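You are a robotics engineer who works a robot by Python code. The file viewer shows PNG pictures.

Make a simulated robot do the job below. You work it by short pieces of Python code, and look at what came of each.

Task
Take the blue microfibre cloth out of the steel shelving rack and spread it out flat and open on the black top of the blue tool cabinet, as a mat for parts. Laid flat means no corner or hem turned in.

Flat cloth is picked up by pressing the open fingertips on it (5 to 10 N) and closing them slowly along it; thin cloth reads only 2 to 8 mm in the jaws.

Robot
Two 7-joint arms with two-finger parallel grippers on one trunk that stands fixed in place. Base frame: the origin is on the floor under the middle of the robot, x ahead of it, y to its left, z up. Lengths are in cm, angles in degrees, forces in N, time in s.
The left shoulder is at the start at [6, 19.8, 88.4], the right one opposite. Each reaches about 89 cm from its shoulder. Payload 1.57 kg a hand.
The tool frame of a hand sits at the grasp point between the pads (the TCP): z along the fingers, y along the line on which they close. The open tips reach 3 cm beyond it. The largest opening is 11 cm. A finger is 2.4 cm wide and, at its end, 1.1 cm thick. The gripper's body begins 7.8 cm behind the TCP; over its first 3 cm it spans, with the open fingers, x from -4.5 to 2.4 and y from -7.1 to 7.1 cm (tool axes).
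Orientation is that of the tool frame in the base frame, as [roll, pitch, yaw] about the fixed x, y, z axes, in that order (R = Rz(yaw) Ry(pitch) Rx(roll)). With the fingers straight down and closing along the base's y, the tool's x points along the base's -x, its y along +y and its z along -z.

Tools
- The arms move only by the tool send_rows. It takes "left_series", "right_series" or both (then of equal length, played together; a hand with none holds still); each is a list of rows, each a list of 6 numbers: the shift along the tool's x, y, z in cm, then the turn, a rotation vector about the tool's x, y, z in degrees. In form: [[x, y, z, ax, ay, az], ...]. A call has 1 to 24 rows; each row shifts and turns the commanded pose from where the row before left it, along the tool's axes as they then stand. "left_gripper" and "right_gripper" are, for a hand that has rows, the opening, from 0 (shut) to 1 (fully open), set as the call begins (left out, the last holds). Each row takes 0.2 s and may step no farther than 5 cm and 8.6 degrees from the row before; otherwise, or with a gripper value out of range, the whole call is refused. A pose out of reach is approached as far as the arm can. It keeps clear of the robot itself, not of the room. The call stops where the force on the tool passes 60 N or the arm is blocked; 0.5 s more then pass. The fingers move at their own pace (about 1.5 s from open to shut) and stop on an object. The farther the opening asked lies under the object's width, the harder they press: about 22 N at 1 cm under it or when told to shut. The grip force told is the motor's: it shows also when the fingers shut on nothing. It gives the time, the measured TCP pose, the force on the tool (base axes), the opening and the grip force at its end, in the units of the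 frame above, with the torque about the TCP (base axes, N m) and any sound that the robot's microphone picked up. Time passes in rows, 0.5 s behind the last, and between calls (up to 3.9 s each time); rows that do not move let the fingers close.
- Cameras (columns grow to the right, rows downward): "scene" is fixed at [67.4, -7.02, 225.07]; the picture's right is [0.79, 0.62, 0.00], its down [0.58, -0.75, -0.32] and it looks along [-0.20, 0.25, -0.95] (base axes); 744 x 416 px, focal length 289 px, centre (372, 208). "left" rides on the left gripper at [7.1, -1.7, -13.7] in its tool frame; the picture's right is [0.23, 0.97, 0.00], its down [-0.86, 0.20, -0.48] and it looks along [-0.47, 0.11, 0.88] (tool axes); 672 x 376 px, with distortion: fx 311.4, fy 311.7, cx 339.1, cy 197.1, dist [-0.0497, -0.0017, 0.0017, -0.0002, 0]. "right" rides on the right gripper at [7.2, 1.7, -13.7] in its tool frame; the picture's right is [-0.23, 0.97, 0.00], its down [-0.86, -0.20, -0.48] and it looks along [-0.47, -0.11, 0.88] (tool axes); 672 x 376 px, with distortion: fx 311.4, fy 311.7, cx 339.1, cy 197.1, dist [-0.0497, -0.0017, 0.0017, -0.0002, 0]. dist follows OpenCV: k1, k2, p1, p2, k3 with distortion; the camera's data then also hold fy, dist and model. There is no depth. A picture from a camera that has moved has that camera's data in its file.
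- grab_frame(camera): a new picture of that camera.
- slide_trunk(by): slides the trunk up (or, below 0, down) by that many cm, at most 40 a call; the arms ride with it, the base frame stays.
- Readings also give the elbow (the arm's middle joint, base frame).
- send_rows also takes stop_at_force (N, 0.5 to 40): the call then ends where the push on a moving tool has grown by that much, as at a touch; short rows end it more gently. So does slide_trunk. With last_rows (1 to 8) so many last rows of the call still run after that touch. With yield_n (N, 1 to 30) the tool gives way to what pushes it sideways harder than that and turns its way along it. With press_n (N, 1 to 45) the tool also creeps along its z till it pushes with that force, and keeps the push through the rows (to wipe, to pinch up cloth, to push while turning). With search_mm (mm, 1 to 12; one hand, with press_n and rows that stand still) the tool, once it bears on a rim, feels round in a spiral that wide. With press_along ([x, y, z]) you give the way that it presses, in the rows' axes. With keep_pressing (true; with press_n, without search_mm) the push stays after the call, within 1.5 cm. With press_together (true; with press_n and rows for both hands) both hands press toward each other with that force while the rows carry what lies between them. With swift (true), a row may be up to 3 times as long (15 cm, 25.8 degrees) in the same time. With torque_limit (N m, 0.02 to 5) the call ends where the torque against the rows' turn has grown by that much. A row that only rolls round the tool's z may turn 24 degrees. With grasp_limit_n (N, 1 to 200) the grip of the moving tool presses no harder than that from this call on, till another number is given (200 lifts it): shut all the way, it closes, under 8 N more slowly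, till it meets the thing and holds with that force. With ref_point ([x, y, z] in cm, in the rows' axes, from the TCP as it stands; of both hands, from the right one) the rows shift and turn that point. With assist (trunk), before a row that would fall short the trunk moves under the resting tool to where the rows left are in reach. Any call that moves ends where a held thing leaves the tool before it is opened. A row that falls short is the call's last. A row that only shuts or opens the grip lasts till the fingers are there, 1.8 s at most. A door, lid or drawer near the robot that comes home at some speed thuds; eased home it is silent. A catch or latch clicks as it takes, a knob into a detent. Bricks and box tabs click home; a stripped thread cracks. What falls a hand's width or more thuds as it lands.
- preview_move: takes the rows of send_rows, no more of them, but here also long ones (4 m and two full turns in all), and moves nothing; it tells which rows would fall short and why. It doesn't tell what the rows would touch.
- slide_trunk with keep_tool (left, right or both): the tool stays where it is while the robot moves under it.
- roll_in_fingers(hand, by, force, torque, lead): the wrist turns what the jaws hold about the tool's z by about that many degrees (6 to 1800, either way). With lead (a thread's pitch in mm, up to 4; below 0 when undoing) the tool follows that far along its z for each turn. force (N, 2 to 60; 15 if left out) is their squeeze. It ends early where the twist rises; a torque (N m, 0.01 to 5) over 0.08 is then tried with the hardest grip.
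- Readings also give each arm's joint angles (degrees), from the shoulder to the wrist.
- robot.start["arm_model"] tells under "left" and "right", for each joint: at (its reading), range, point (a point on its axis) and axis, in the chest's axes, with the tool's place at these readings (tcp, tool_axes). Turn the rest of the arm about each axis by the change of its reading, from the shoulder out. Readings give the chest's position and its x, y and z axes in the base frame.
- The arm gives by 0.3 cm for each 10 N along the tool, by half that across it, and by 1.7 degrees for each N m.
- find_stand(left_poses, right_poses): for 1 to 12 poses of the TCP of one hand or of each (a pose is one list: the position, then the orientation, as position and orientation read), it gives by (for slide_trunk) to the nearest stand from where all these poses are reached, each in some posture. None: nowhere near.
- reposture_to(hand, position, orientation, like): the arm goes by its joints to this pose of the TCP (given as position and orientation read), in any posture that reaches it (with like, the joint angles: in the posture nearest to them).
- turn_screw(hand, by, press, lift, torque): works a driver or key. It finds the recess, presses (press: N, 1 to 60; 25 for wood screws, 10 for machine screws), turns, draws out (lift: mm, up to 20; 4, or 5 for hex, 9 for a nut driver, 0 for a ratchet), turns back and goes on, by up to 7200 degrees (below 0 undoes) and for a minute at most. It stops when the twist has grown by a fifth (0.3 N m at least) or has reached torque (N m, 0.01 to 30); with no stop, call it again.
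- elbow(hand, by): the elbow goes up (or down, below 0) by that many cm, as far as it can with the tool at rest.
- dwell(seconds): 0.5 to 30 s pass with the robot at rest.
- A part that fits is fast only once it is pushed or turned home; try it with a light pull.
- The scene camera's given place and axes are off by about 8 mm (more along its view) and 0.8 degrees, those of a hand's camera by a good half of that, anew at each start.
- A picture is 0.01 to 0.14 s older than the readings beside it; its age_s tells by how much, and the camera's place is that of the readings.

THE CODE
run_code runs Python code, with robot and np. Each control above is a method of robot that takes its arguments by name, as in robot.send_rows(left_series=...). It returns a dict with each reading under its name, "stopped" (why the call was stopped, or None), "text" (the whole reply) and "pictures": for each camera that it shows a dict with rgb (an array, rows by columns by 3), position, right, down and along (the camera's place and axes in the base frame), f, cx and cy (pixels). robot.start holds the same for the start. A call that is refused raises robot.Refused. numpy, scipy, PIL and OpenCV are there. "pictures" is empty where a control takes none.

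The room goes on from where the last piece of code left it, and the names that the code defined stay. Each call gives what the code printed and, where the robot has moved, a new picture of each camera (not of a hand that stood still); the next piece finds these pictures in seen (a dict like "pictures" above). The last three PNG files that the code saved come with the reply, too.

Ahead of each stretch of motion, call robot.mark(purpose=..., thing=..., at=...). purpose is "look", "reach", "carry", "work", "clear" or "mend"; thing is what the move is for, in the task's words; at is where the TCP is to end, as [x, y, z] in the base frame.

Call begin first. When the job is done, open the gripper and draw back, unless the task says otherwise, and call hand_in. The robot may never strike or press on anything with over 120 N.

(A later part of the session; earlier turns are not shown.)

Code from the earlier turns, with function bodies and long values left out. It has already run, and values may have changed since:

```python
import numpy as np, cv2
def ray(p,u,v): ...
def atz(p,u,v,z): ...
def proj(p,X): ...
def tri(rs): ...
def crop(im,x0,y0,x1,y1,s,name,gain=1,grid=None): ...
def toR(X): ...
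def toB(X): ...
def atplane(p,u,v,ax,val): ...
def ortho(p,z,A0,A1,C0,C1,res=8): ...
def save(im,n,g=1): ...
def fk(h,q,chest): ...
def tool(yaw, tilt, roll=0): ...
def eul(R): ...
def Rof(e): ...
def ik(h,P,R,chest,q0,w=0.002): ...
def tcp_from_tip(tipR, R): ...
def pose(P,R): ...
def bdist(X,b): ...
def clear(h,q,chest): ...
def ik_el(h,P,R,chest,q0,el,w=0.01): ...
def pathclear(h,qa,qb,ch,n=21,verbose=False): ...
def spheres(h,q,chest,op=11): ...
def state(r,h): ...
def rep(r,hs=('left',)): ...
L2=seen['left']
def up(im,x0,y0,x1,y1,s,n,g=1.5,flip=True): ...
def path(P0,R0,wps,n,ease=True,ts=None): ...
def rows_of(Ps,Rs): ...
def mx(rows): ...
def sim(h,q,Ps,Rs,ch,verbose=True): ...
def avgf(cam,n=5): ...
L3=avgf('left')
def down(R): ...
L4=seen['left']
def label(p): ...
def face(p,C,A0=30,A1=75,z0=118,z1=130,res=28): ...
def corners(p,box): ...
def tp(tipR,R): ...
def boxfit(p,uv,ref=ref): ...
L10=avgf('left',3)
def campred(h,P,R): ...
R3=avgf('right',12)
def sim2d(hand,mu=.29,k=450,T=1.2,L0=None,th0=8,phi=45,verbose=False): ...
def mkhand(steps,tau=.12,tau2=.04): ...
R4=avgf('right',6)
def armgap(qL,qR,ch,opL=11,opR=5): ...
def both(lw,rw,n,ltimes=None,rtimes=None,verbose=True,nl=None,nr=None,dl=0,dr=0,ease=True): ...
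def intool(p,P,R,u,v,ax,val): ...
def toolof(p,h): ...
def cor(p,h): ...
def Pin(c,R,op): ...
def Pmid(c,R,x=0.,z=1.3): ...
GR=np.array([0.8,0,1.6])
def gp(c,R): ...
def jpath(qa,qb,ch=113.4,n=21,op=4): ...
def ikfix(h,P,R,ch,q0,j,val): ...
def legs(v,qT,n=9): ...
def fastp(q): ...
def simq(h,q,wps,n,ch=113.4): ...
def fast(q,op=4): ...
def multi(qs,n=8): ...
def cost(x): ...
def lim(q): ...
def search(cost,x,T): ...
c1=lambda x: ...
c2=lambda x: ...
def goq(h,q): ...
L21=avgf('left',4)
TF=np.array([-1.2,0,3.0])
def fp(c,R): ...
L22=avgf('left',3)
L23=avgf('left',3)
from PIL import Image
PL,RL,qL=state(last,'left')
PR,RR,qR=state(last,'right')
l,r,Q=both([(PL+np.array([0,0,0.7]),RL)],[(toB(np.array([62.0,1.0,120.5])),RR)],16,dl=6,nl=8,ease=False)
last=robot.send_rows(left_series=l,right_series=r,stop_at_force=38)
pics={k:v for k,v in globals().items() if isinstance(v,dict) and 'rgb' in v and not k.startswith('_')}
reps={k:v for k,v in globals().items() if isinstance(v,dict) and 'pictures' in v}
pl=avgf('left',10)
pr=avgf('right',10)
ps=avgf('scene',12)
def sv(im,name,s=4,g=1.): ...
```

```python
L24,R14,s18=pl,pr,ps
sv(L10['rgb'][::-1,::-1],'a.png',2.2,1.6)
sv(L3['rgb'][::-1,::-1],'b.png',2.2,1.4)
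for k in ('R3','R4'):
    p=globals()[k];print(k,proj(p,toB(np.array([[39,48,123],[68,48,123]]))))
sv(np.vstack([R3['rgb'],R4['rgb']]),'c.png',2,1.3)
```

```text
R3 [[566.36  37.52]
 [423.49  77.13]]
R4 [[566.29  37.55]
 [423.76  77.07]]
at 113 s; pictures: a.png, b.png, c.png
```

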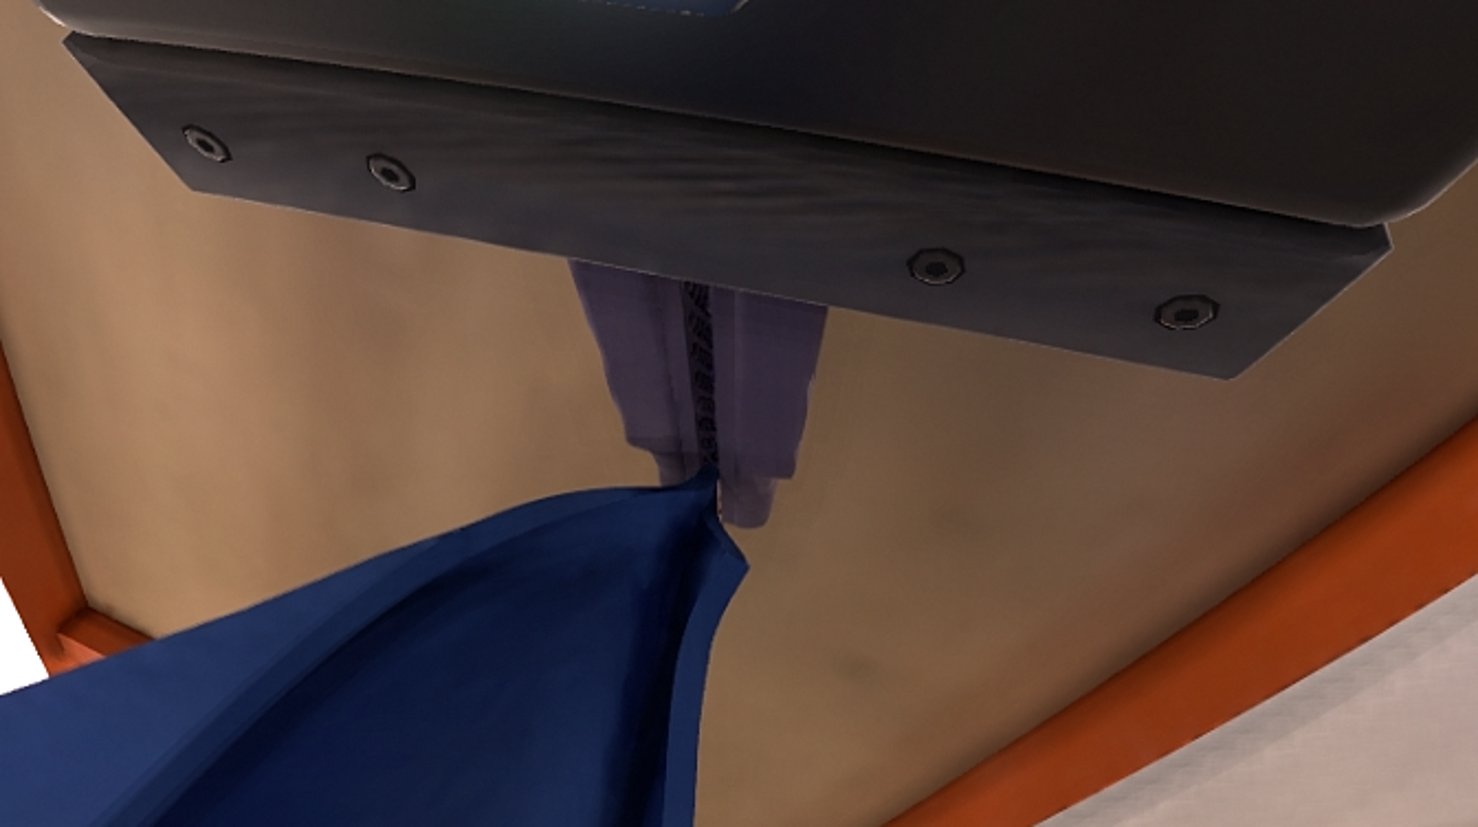

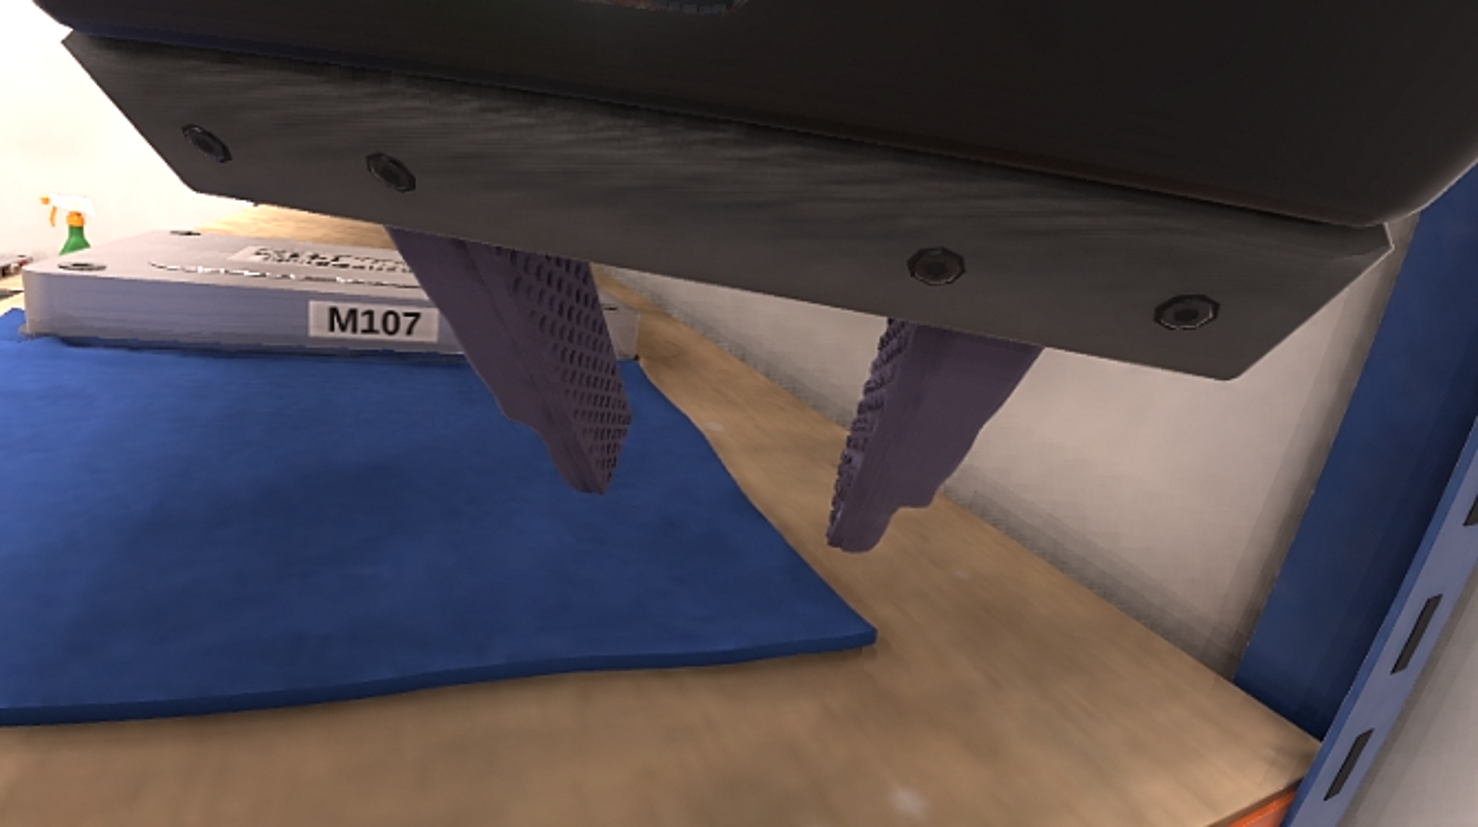

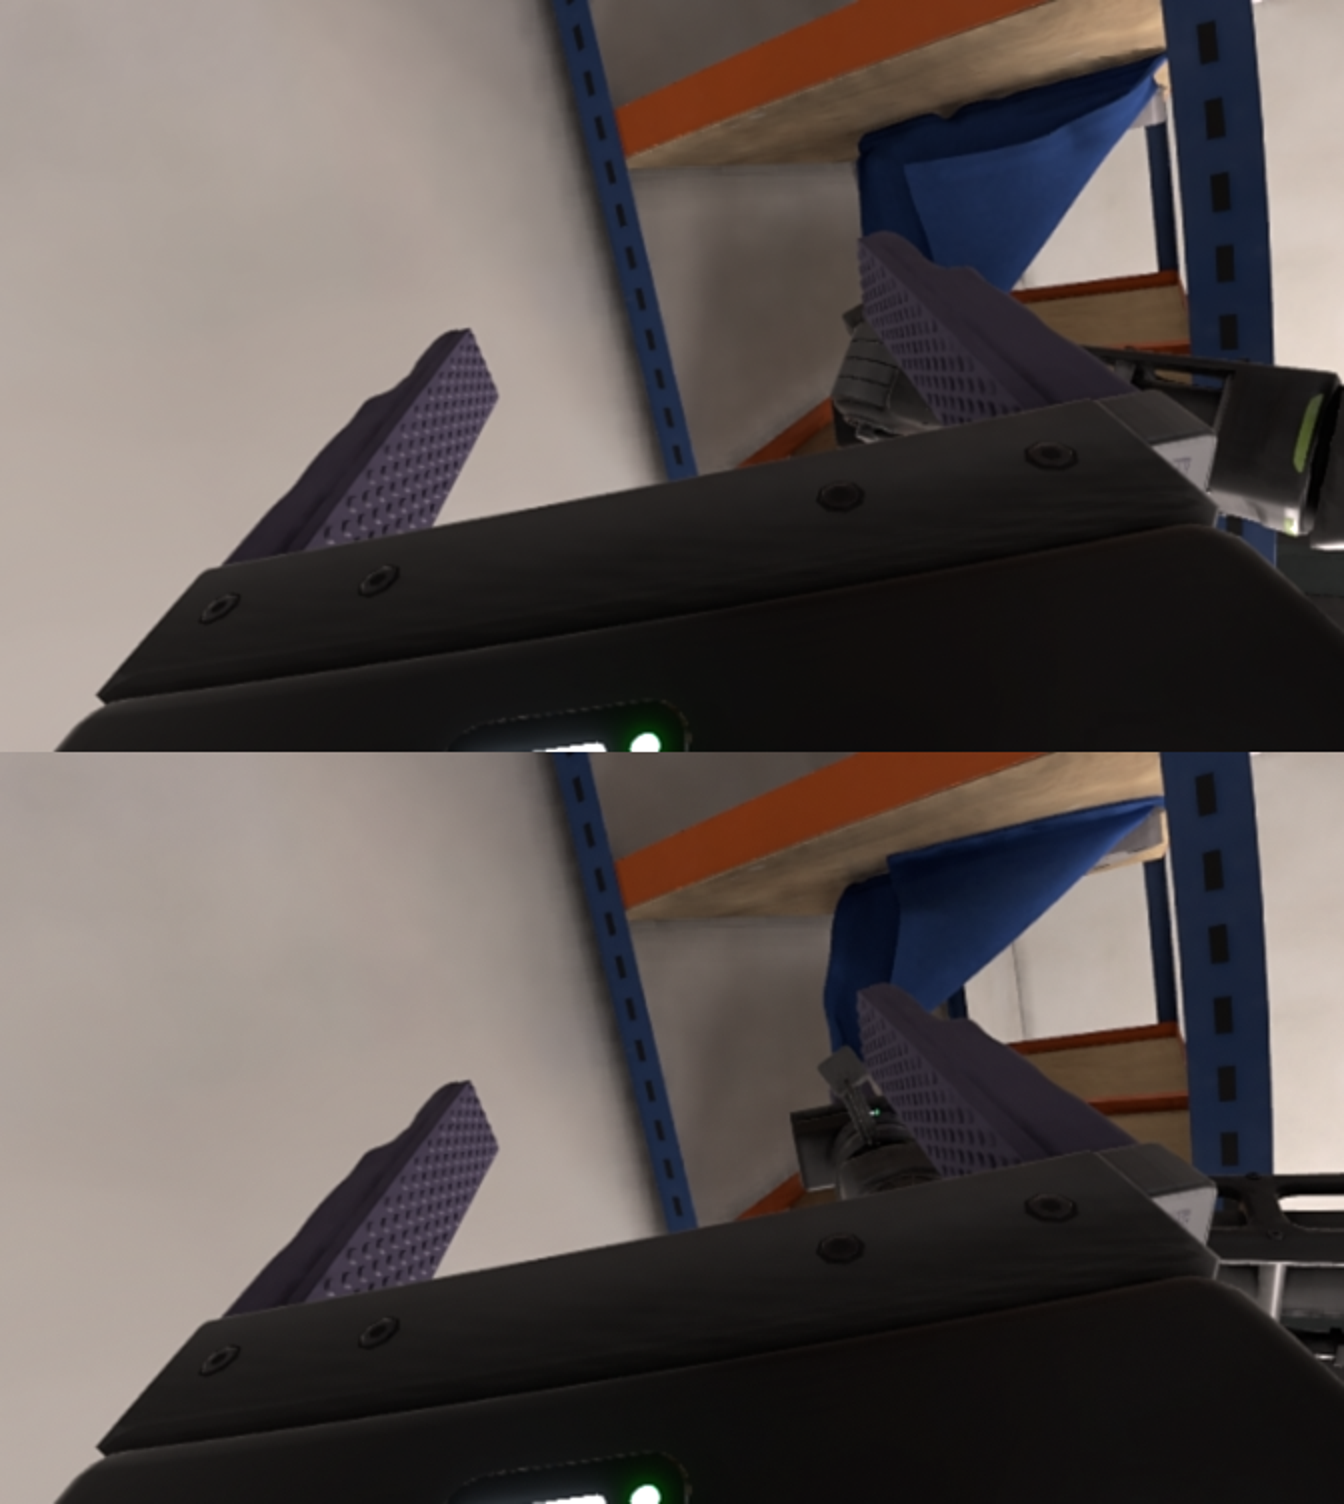

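```python
sv(np.vstack([R3['rgb'][10:110,400:610],R4['rgb'][10:110,400:610]])[::-1,::-1],'a.png',6,1.8)
def bx(p):
    uv=proj(p,toB(np.array([[37,48,122],[70,48,122],[37,48,127],[70,48,127]])))
    u0,v0=np.maximum(uv.min(0)-12,0).astype(int);u1,v1=(uv.max(0)+12).astype(int)
    return p['rgb'][v0:v1,u0:u1][::-1,::-1]
ims=[bx(p) for p in (L2,L3,L4)]
W=max(i.shape[1] for i in ims)
sv(np.vstack([np.pad(i,((0,2),(0,W-i.shape[1]),(0,0))) for i in ims]),'b.png',4.5,1.6)
sv(L21['rgb'][::-1,::-1],'c.png',2.2,1.5)
```

```text
at 113 s; pictures: a.png, b.png, c.png
```

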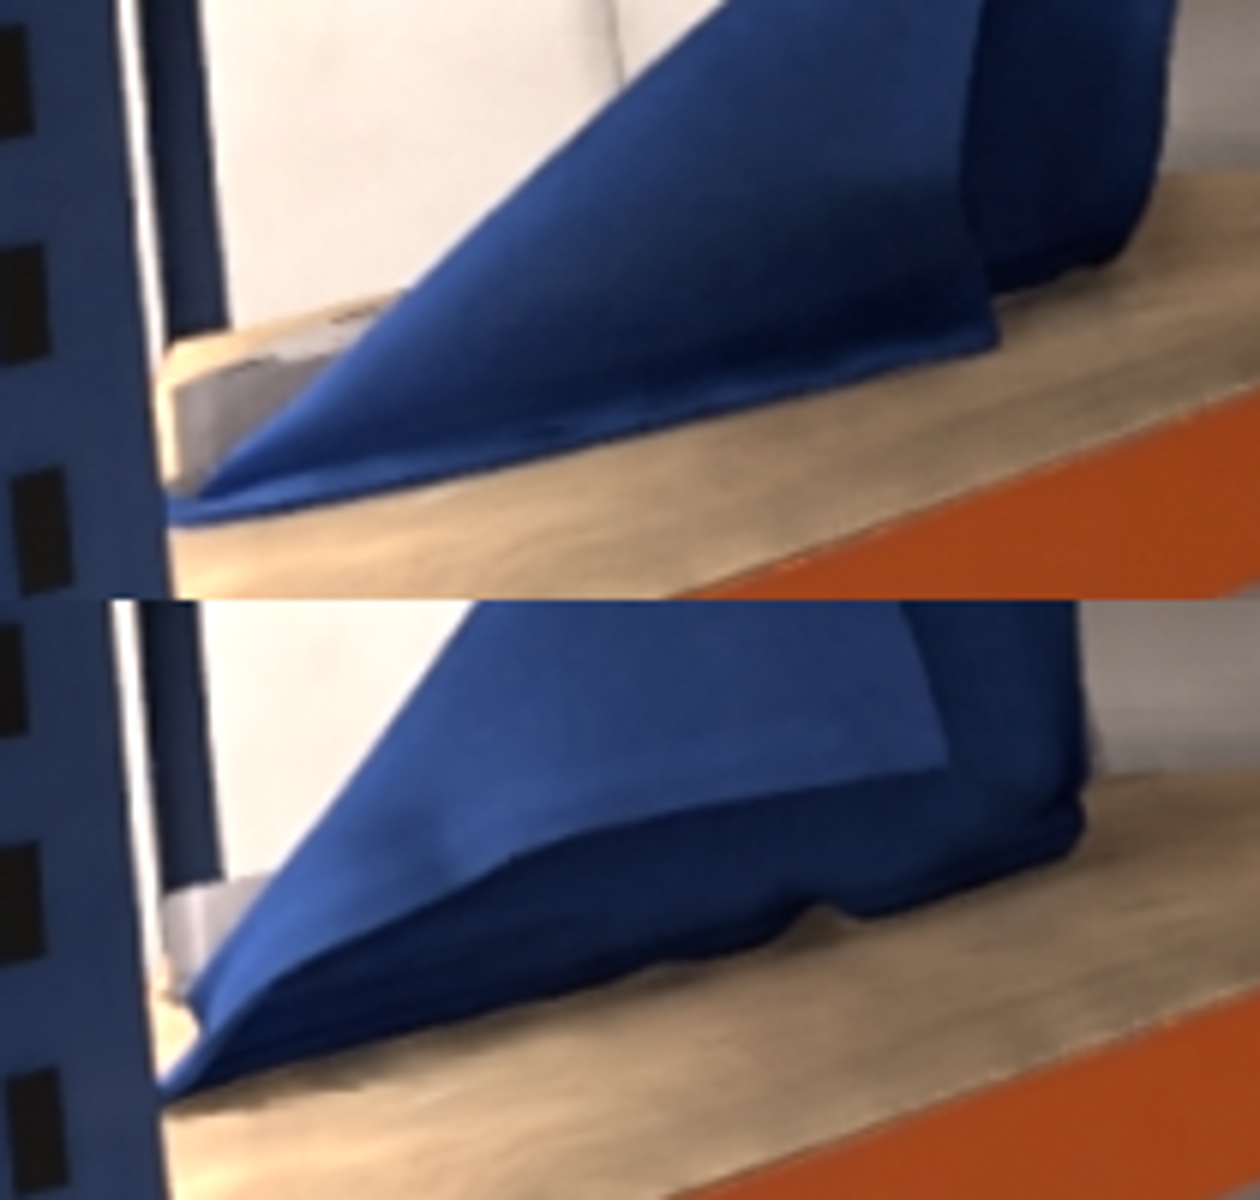

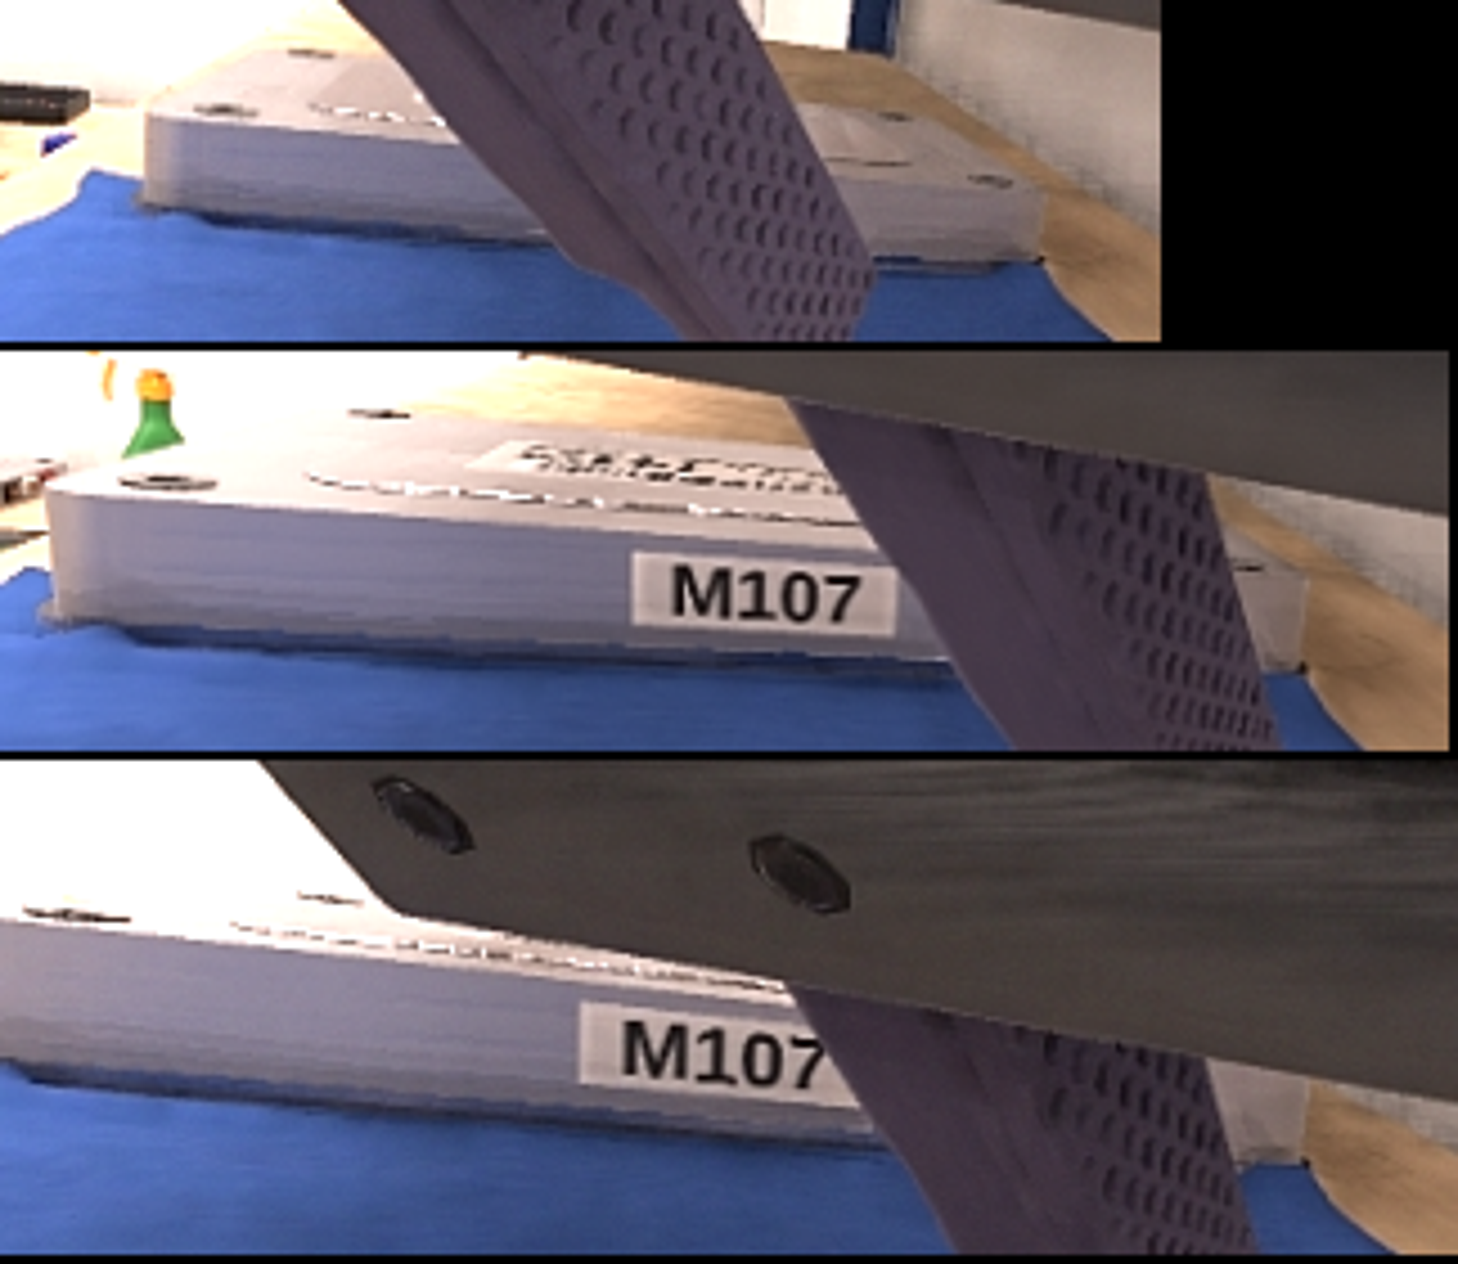

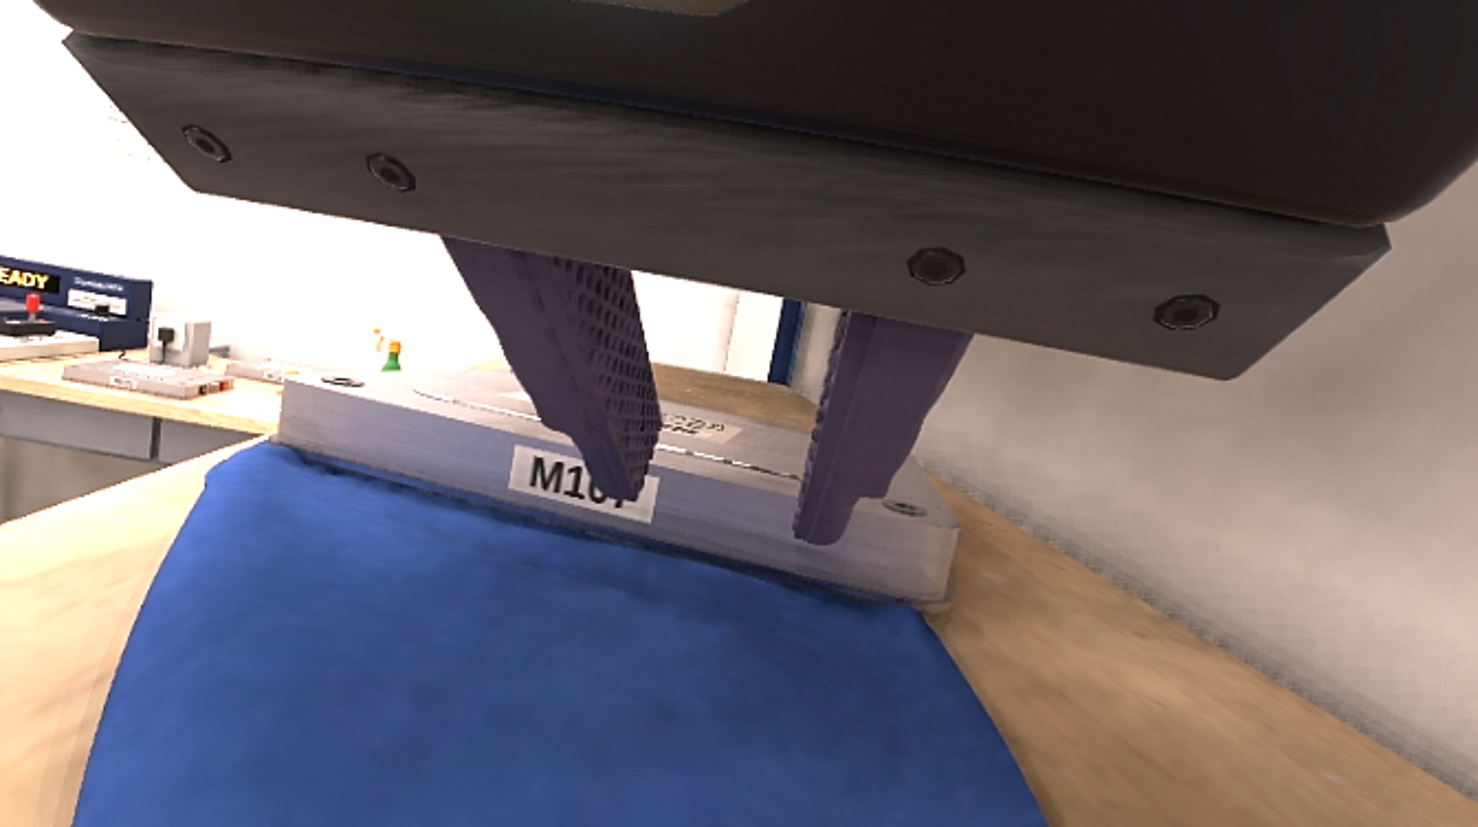

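```python
p=cor(R3,'right')
def un(x,y): # from a.png lower half
    return 610-x/6-.5, 110-(y-600)/6-.5
for n,(x,y) in dict(leftlow=(165,1100),a=(400,1040),b=(600,985),c=(670,962),d=(750,950),notch=(820,905),e=(870,922),f=(1000,880),rightlow=(1080,850),rightkink=(1075,790),boxtopL=(165,893),boxbotL=(165,985)).items():
    u,v=un(x,y);print(n,round(u,1),round(v,1),atplane(p,u,v,2,122.4),atplane(p,u,v,1,47.5),atplane(p,u,v,1,53.5))
im=R3['rgb'][10:110,400:610][::-1,::-1].astype(float)
im=255*(im/255)**0.55
sv(im,'a.png',7,1.15)
```

```text
leftlow 582.0 26.2 [ 36.28  49.14 122.4 ] [ 36.34  47.5  122.6 ] [ 36.12  53.5  121.87]
a 542.8 36.2 [ 42.75  48.   122.4 ] [ 42.73  47.5  122.46] [ 43.01  53.5  121.73]
b 509.5 45.3 [ 48.71  47.56 122.4 ] [ 48.7   47.5  122.41] [ 49.45  53.5  121.67]
c 497.8 49.2 [ 51.07  48.31 122.4 ] [ 50.95  47.5  122.5 ] [ 51.88  53.5  121.77]
d 484.5 51.2 [ 53.14  45.36 122.4 ] [ 53.55  47.5  122.13] [ 54.69  53.5  121.37]
notch 472.8 58.7 [ 57.15  52.27 122.4 ] [ 56.08  47.5  122.95] [ 57.42  53.5  122.26]
e 464.5 55.8 [ 56.72  43.46 122.4 ] [ 57.71  47.5  121.87] [ 59.17  53.5  121.09]
f 442.8 62.8 [ 61.59  44.2  122.4 ] [ 62.61  47.5  121.98] [ 64.46  53.5  121.2 ]
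rightlow 429.5 67.8 [ 65.25  45.8  122.4 ] [ 65.85  47.5  122.19] [ 67.96  53.5  121.43]
rightkink 430.3 77.8 [ 73.56  68.73 122.4 ] [ 66.04  47.5  124.44] [ 68.17  53.5  123.86]
boxtopL 582.0 60.7 [ 32.15 200.91 122.4 ] [ 36.86  47.5  128.65] [ 36.68  53.5  128.4 ]
boxbotL 582.0 45.3 [ 35.08  93.66 122.4 ] [ 36.64  47.5  125.93] [ 36.43  53.5  125.47]
at 113 s; pictures: a.png
```

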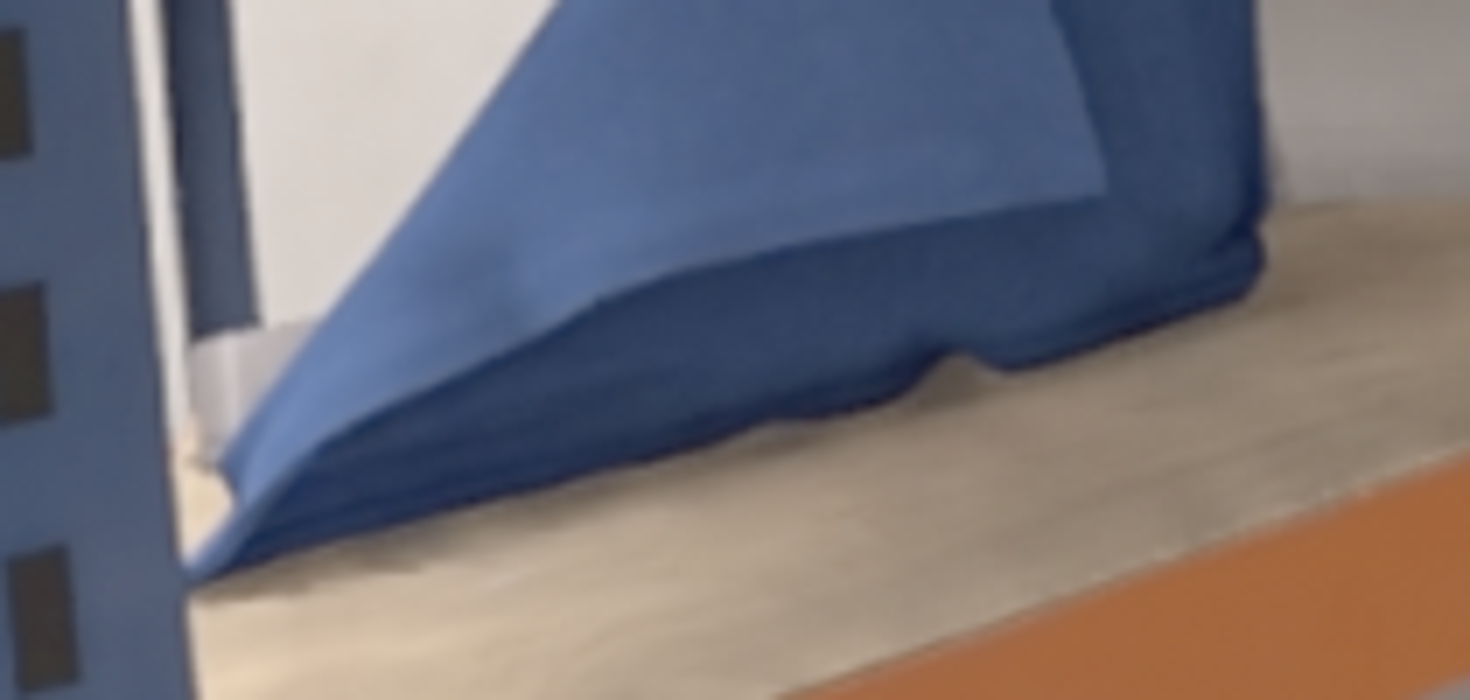

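```python
def gam(im,g=0.55,k=1.1): return np.clip(255*(im.astype(float)/255)**g*k,0,255)
L24=avgf('left',30);R14=avgf('right',30)
a=gam(L24['rgb'][::-1,::-1][230:310,420:560]); b=gam(L24['rgb'][::-1,::-1][160:240,20:160])
sv(np.vstack([a,b]),'a.png',9)
c=gam(R14['rgb'][75:155,190:340])
sv(c,'b.png',9)
ims=[gam(p['rgb'][::-1,::-1][y:y+70,x:x+120]) for p,x,y in ((L21,350,235),(L22,400,220),(L23,430,230))]
sv(np.vstack(ims),'c.png',7)
```

```text
at 113 s; pictures: a.png, b.png, c.png
```

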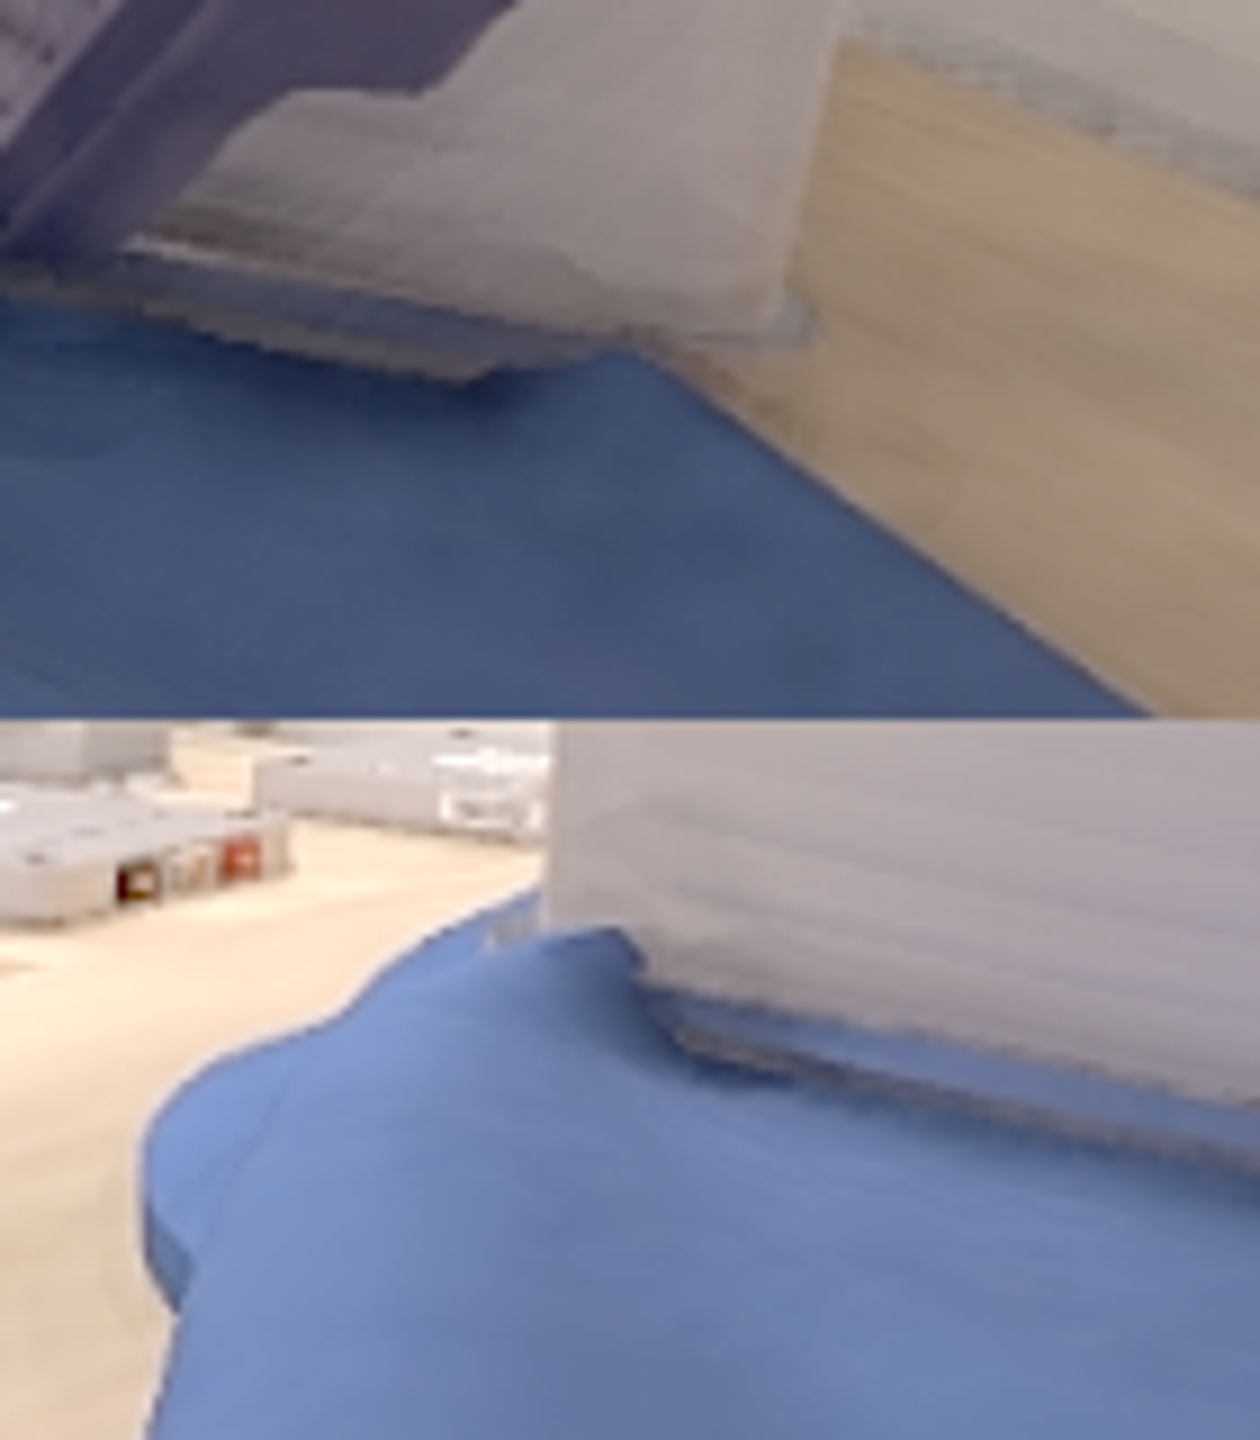

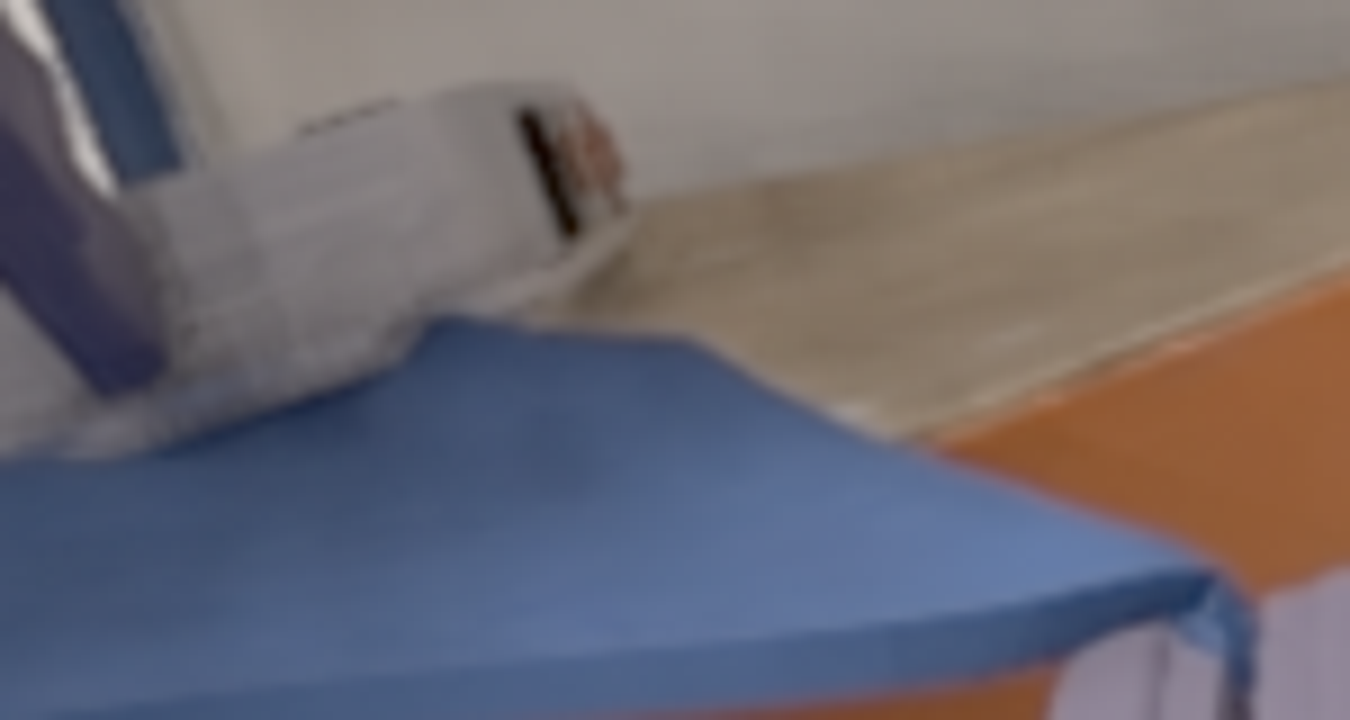

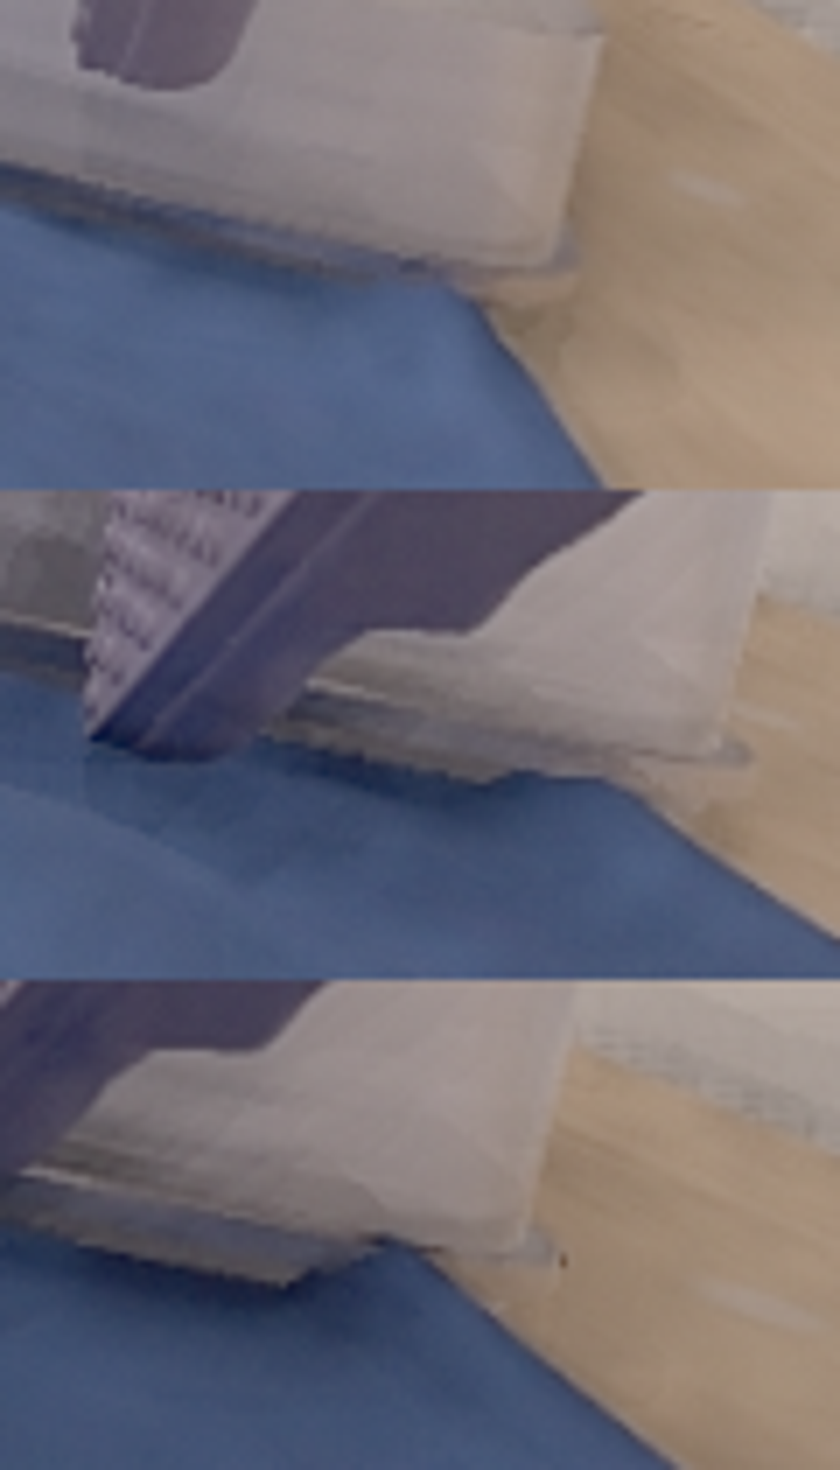

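```python
def boxpose(ps,show='a.png'):
    im=ortho(ps,125.8,28,84,0,56,14);sv(gam(im,0.7),show,1.2)
boxpose(s18)
PL,RL,qL=state(last,'left');PR,RR,qR=state(last,'right')
for tgt,yaw in (((53,14,129),62),((52,10,130),55),((53,18,129),62)):
    print('---',tgt)
    l,r,Q=both([(toB(np.array([53.5,30,127.5])),tool(66,57)),(toB(np.array(tgt,float)),tool(yaw,58))],[(toB(np.array([58.5,-17.0,121.])),tool(62,94,185))],16)
    print([toR(np.array(fk('left',Q['left'][-1][0],113.46)[2])[i]) for i in (3,)] if 0 else '')
```

```text
code88:1: RuntimeWarning: invalid value encountered in power
  def gam(im,g=0.55,k=1.1): return np.clip(255*(im.astype(float)/255)**g*k,0,255)
code84:7: RuntimeWarning: invalid value encountered in cast
  im=np.clip(im.astype(float)*g,0,255).astype(np.uint8)
--- (53, 14, 129)
steps (np.float64(1.6), np.float64(1.4)) (np.float64(1.7), np.float64(0.4))
1 L [ 54.  33. 127.] [ -41.   64. -143.  117.   25.   42.   17.] 0.0 (1.8, 'shelf', 'fing') | R [ 60.   4. 120.] [-11. 107.  98.  69. 126. -30. -51.] 0.0 (4.6, 'shelf', 'fing') | (11.0, 'cam', 'fing')
3 L [ 54.  31. 127.] [ -45.   68. -145.  120.   26.   43.   17.] 0.0 (2.7, 'shelf', 'fing') | R [ 60.   1. 120.] [ -8. 107. 100.  69. 127. -34. -53.] 0.0 (7.1, 'cab', 'elbow') | (11.9, 'cam', 'fing')
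5 L [ 53.  28. 128.] [ -48.   72. -146.  121.   26.   45.   18.] 0.0 (2.9, 'postF', 'body') | R [ 60.  -2. 120.] [ -5. 107. 101.  68. 129. -39. -54.] 0.0 (7.1, 'cab', 'elbow') | (12.5, 'cam', 'fing')
7 L [ 53.  25. 128.] [ -51.   76. -146.  121.   25.   48.   20.] 0.0 (2.5, 'postF', 'body') | R [ 59.  -6. 121.] [ -3. 107. 103.  67. 131. -43. -56.] 0.0 (7.3, 'cab', 'elbow') | (12.9, 'cam', 'fing')
9 L [ 53.  22. 129.] [ -52.   79. -146.  121.   25.   52.   22.] 0.0 (2.6, 'postF', 'body') | R [ 59.  -9. 121.] [ -1. 106. 105.  64. 132. -48. -58.] 0.0 (7.6, 'cab', 'elbow') | (13.2, 'cam', 'fing')
11 L [ 53.  19. 129.] [ -53.   83. -145.  119.   25.   56.   25.] 0.0 (4.2, 'postF', 'body') | R [ 59. -12. 121.] [  0. 105. 106.  61. 134. -53. -59.] 0.0 (7.9, 'cab', 'elbow') | (13.4, 'cam', 'fing')
13 L [ 53.  16. 129.] [ -54.   85. -144.  117.   25.   60.   27.] 0.0 (4.3, 'shelf', 'fing') | R [ 59. -15. 121.] [  1. 104. 108.  57. 136. -58. -61.] 0.0 (8.4, 'cab', 'elbow') | (12.1, 'elbow', 'upper')
15 L [ 53.  14. 129.] [ -55.   87. -143.  116.   25.   62.   28.] 0.0 (4.3, 'shelf', 'fing') | R [ 58. -17. 121.] [  1. 103. 109.  54. 137. -61. -62.] 0.0 (8.7, 'cab', 'elbow') | (11.2, 'elbow', 'upper')
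every row is in reach

--- (52, 10, 130)
steps (np.float64(1.9), np.float64(1.7)) (np.float64(1.7), np.float64(0.4))
1 L [ 54.  33. 127.] [ -41.   64. -144.  118.   25.   42.   17.] 0.0 (1.9, 'shelf', 'fing') | R [ 60.   4. 120.] [-11. 107.  98.  69. 126. -30. -51.] 0.0 (4.6, 'shelf', 'fing') | (10.8, 'cam', 'fing')
3 L [ 53.  30. 128.] [ -46.   69. -146.  120.   26.   43.   17.] 0.0 (2.8, 'shelf', 'fing') | R [ 60.   1. 120.] [ -8. 107. 100.  69. 127. -34. -53.] 0.0 (7.1, 'cab', 'elbow') | (11.6, 'cam', 'fing')
5 L [ 53.  26. 128.] [ -52.   72. -146.  122.   22.   45.   21.] 0.0 (2.4, 'postF', 'body') | R [ 60.  -2. 120.] [ -5. 107. 101.  68. 129. -39. -54.] 0.0 (7.1, 'cab', 'elbow') | (12.1, 'cam', 'fing')
7 L [ 53.  23. 129.] [ -56.   76. -146.  122.   21.   48.   23.] 0.0 (1.8, 'postF', 'body') | R [ 59.  -6. 121.] [ -3. 107. 103.  67. 131. -43. -56.] 0.0 (7.3, 'cab', 'elbow') | (12.7, 'cam', 'fing')
9 L [ 52.  19. 129.] [ -59.   80. -146.  121.   21.   53.   24.] 0.0 (2.7, 'postF', 'body') | R [ 59.  -9. 121.] [ -1. 106. 105.  64. 132. -48. -58.] 0.0 (7.6, 'cab', 'elbow') | (13.1, 'cam', 'fing')
11 L [ 52.  15. 130.] [ -61.   83. -145.  119.   22.   57.   26.] 0.0 (4.1, 'postF', 'body') | R [ 59. -12. 121.] [  0. 105. 106.  61. 134. -53. -59.] 0.0 (7.9, 'cab', 'elbow') | (12.3, 'elbow', 'upper')
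13 L [ 52.  12. 130.] [ -63.   86. -144.  117.   22.   61.   27.] 0.0 (5.3, 'shelf', 'fing') | R [ 59. -15. 121.] [  1. 104. 108.  57. 136. -58. -61.] 0.0 (8.4, 'cab', 'elbow') | (10.7, 'elbow', 'upper')
15 L [ 52.  10. 130.] [ -63.   87. -143.  116.   22.   63.   28.] 0.0 (5.3, 'shelf', 'fing') | R [ 58. -17. 121.] [  1. 103. 109.  54. 137. -61. -62.] 0.0 (8.7, 'cab', 'elbow') | (9.8, 'elbow', 'upper')
every row is in reach

--- (53, 18, 129)
steps (np.float64(1.3), np.float64(1.2)) (np.float64(1.7), np.float64(0.4))
1 L [ 54.  34. 127.] [ -40.   63. -143.  117.   25.   42.   17.] 0.0 (1.7, 'shelf', 'fing') | R [ 60.   4. 120.] [-11. 107.  98.  69. 126. -30. -51.] 0.0 (4.6, 'shelf', 'fing') | (11.0, 'cam', 'fing')
3 L [ 54.  32. 127.] [ -44.   66. -145.  119.   26.   43.   17.] 0.0 (2.4, 'shelf', 'fing') | R [ 60.   1. 120.] [ -8. 107. 100.  69. 127. -34. -53.] 0.0 (7.1, 'cab', 'elbow') | (12.1, 'cam', 'fing')
5 L [ 53.  29. 128.] [ -47.   70. -146.  121.   26.   44.   17.] 0.0 (3.0, 'shelf', 'fing') | R [ 60.  -2. 120.] [ -5. 107. 101.  68. 129. -39. -54.] 0.0 (7.1, 'cab', 'elbow') | (13.2, 'cam', 'fing')
7 L [ 53.  27. 128.] [ -50.   73. -146.  121.   25.   46.   19.] 0.0 (2.8, 'postF', 'body') | R [ 59.  -6. 121.] [ -3. 107. 103.  67. 131. -43. -56.] 0.0 (7.3, 'cab', 'elbow') | (14.0, 'cam', 'fing')
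9 L [ 53.  24. 128.] [ -51.   76. -146.  121.   25.   49.   21.] 0.0 (2.5, 'postF', 'body') | R [ 59.  -9. 121.] [ -1. 106. 105.  64. 132. -48. -58.] 0.0 (7.6, 'cab', 'elbow') | (14.8, 'cam', 'fing')
11 L [ 53.  22. 129.] [ -52.   79. -146.  120.   25.   52.   22.] 0.0 (2.7, 'postF', 'body') | R [ 59. -12. 121.] [  0. 105. 106.  61. 134. -53. -59.] 0.0 (7.9, 'cab', 'elbow') | (15.5, 'cam', 'fing')
13 L [ 53.  19. 129.] [ -53.   81. -145.  119.   25.   55.   24.] 0.0 (3.7, 'postF', 'body') | R [ 59. -15. 121.] [  1. 104. 108.  57. 136. -58. -61.] 0.0 (8.4, 'cab', 'elbow') | (14.3, 'elbow', 'upper')
15 L [ 53.  18. 129.] [ -54.   83. -145.  119.   25.   57.   25.] 0.0 (4.3, 'shelf', 'fing') | R [ 58. -17. 121.] [  1. 103. 109.  54. 137. -61. -62.] 0.0 (8.7, 'cab', 'elbow') | (13.4, 'elbow', 'upper')
every row is in reach
at 113 s; pictures: scene, a.png
```

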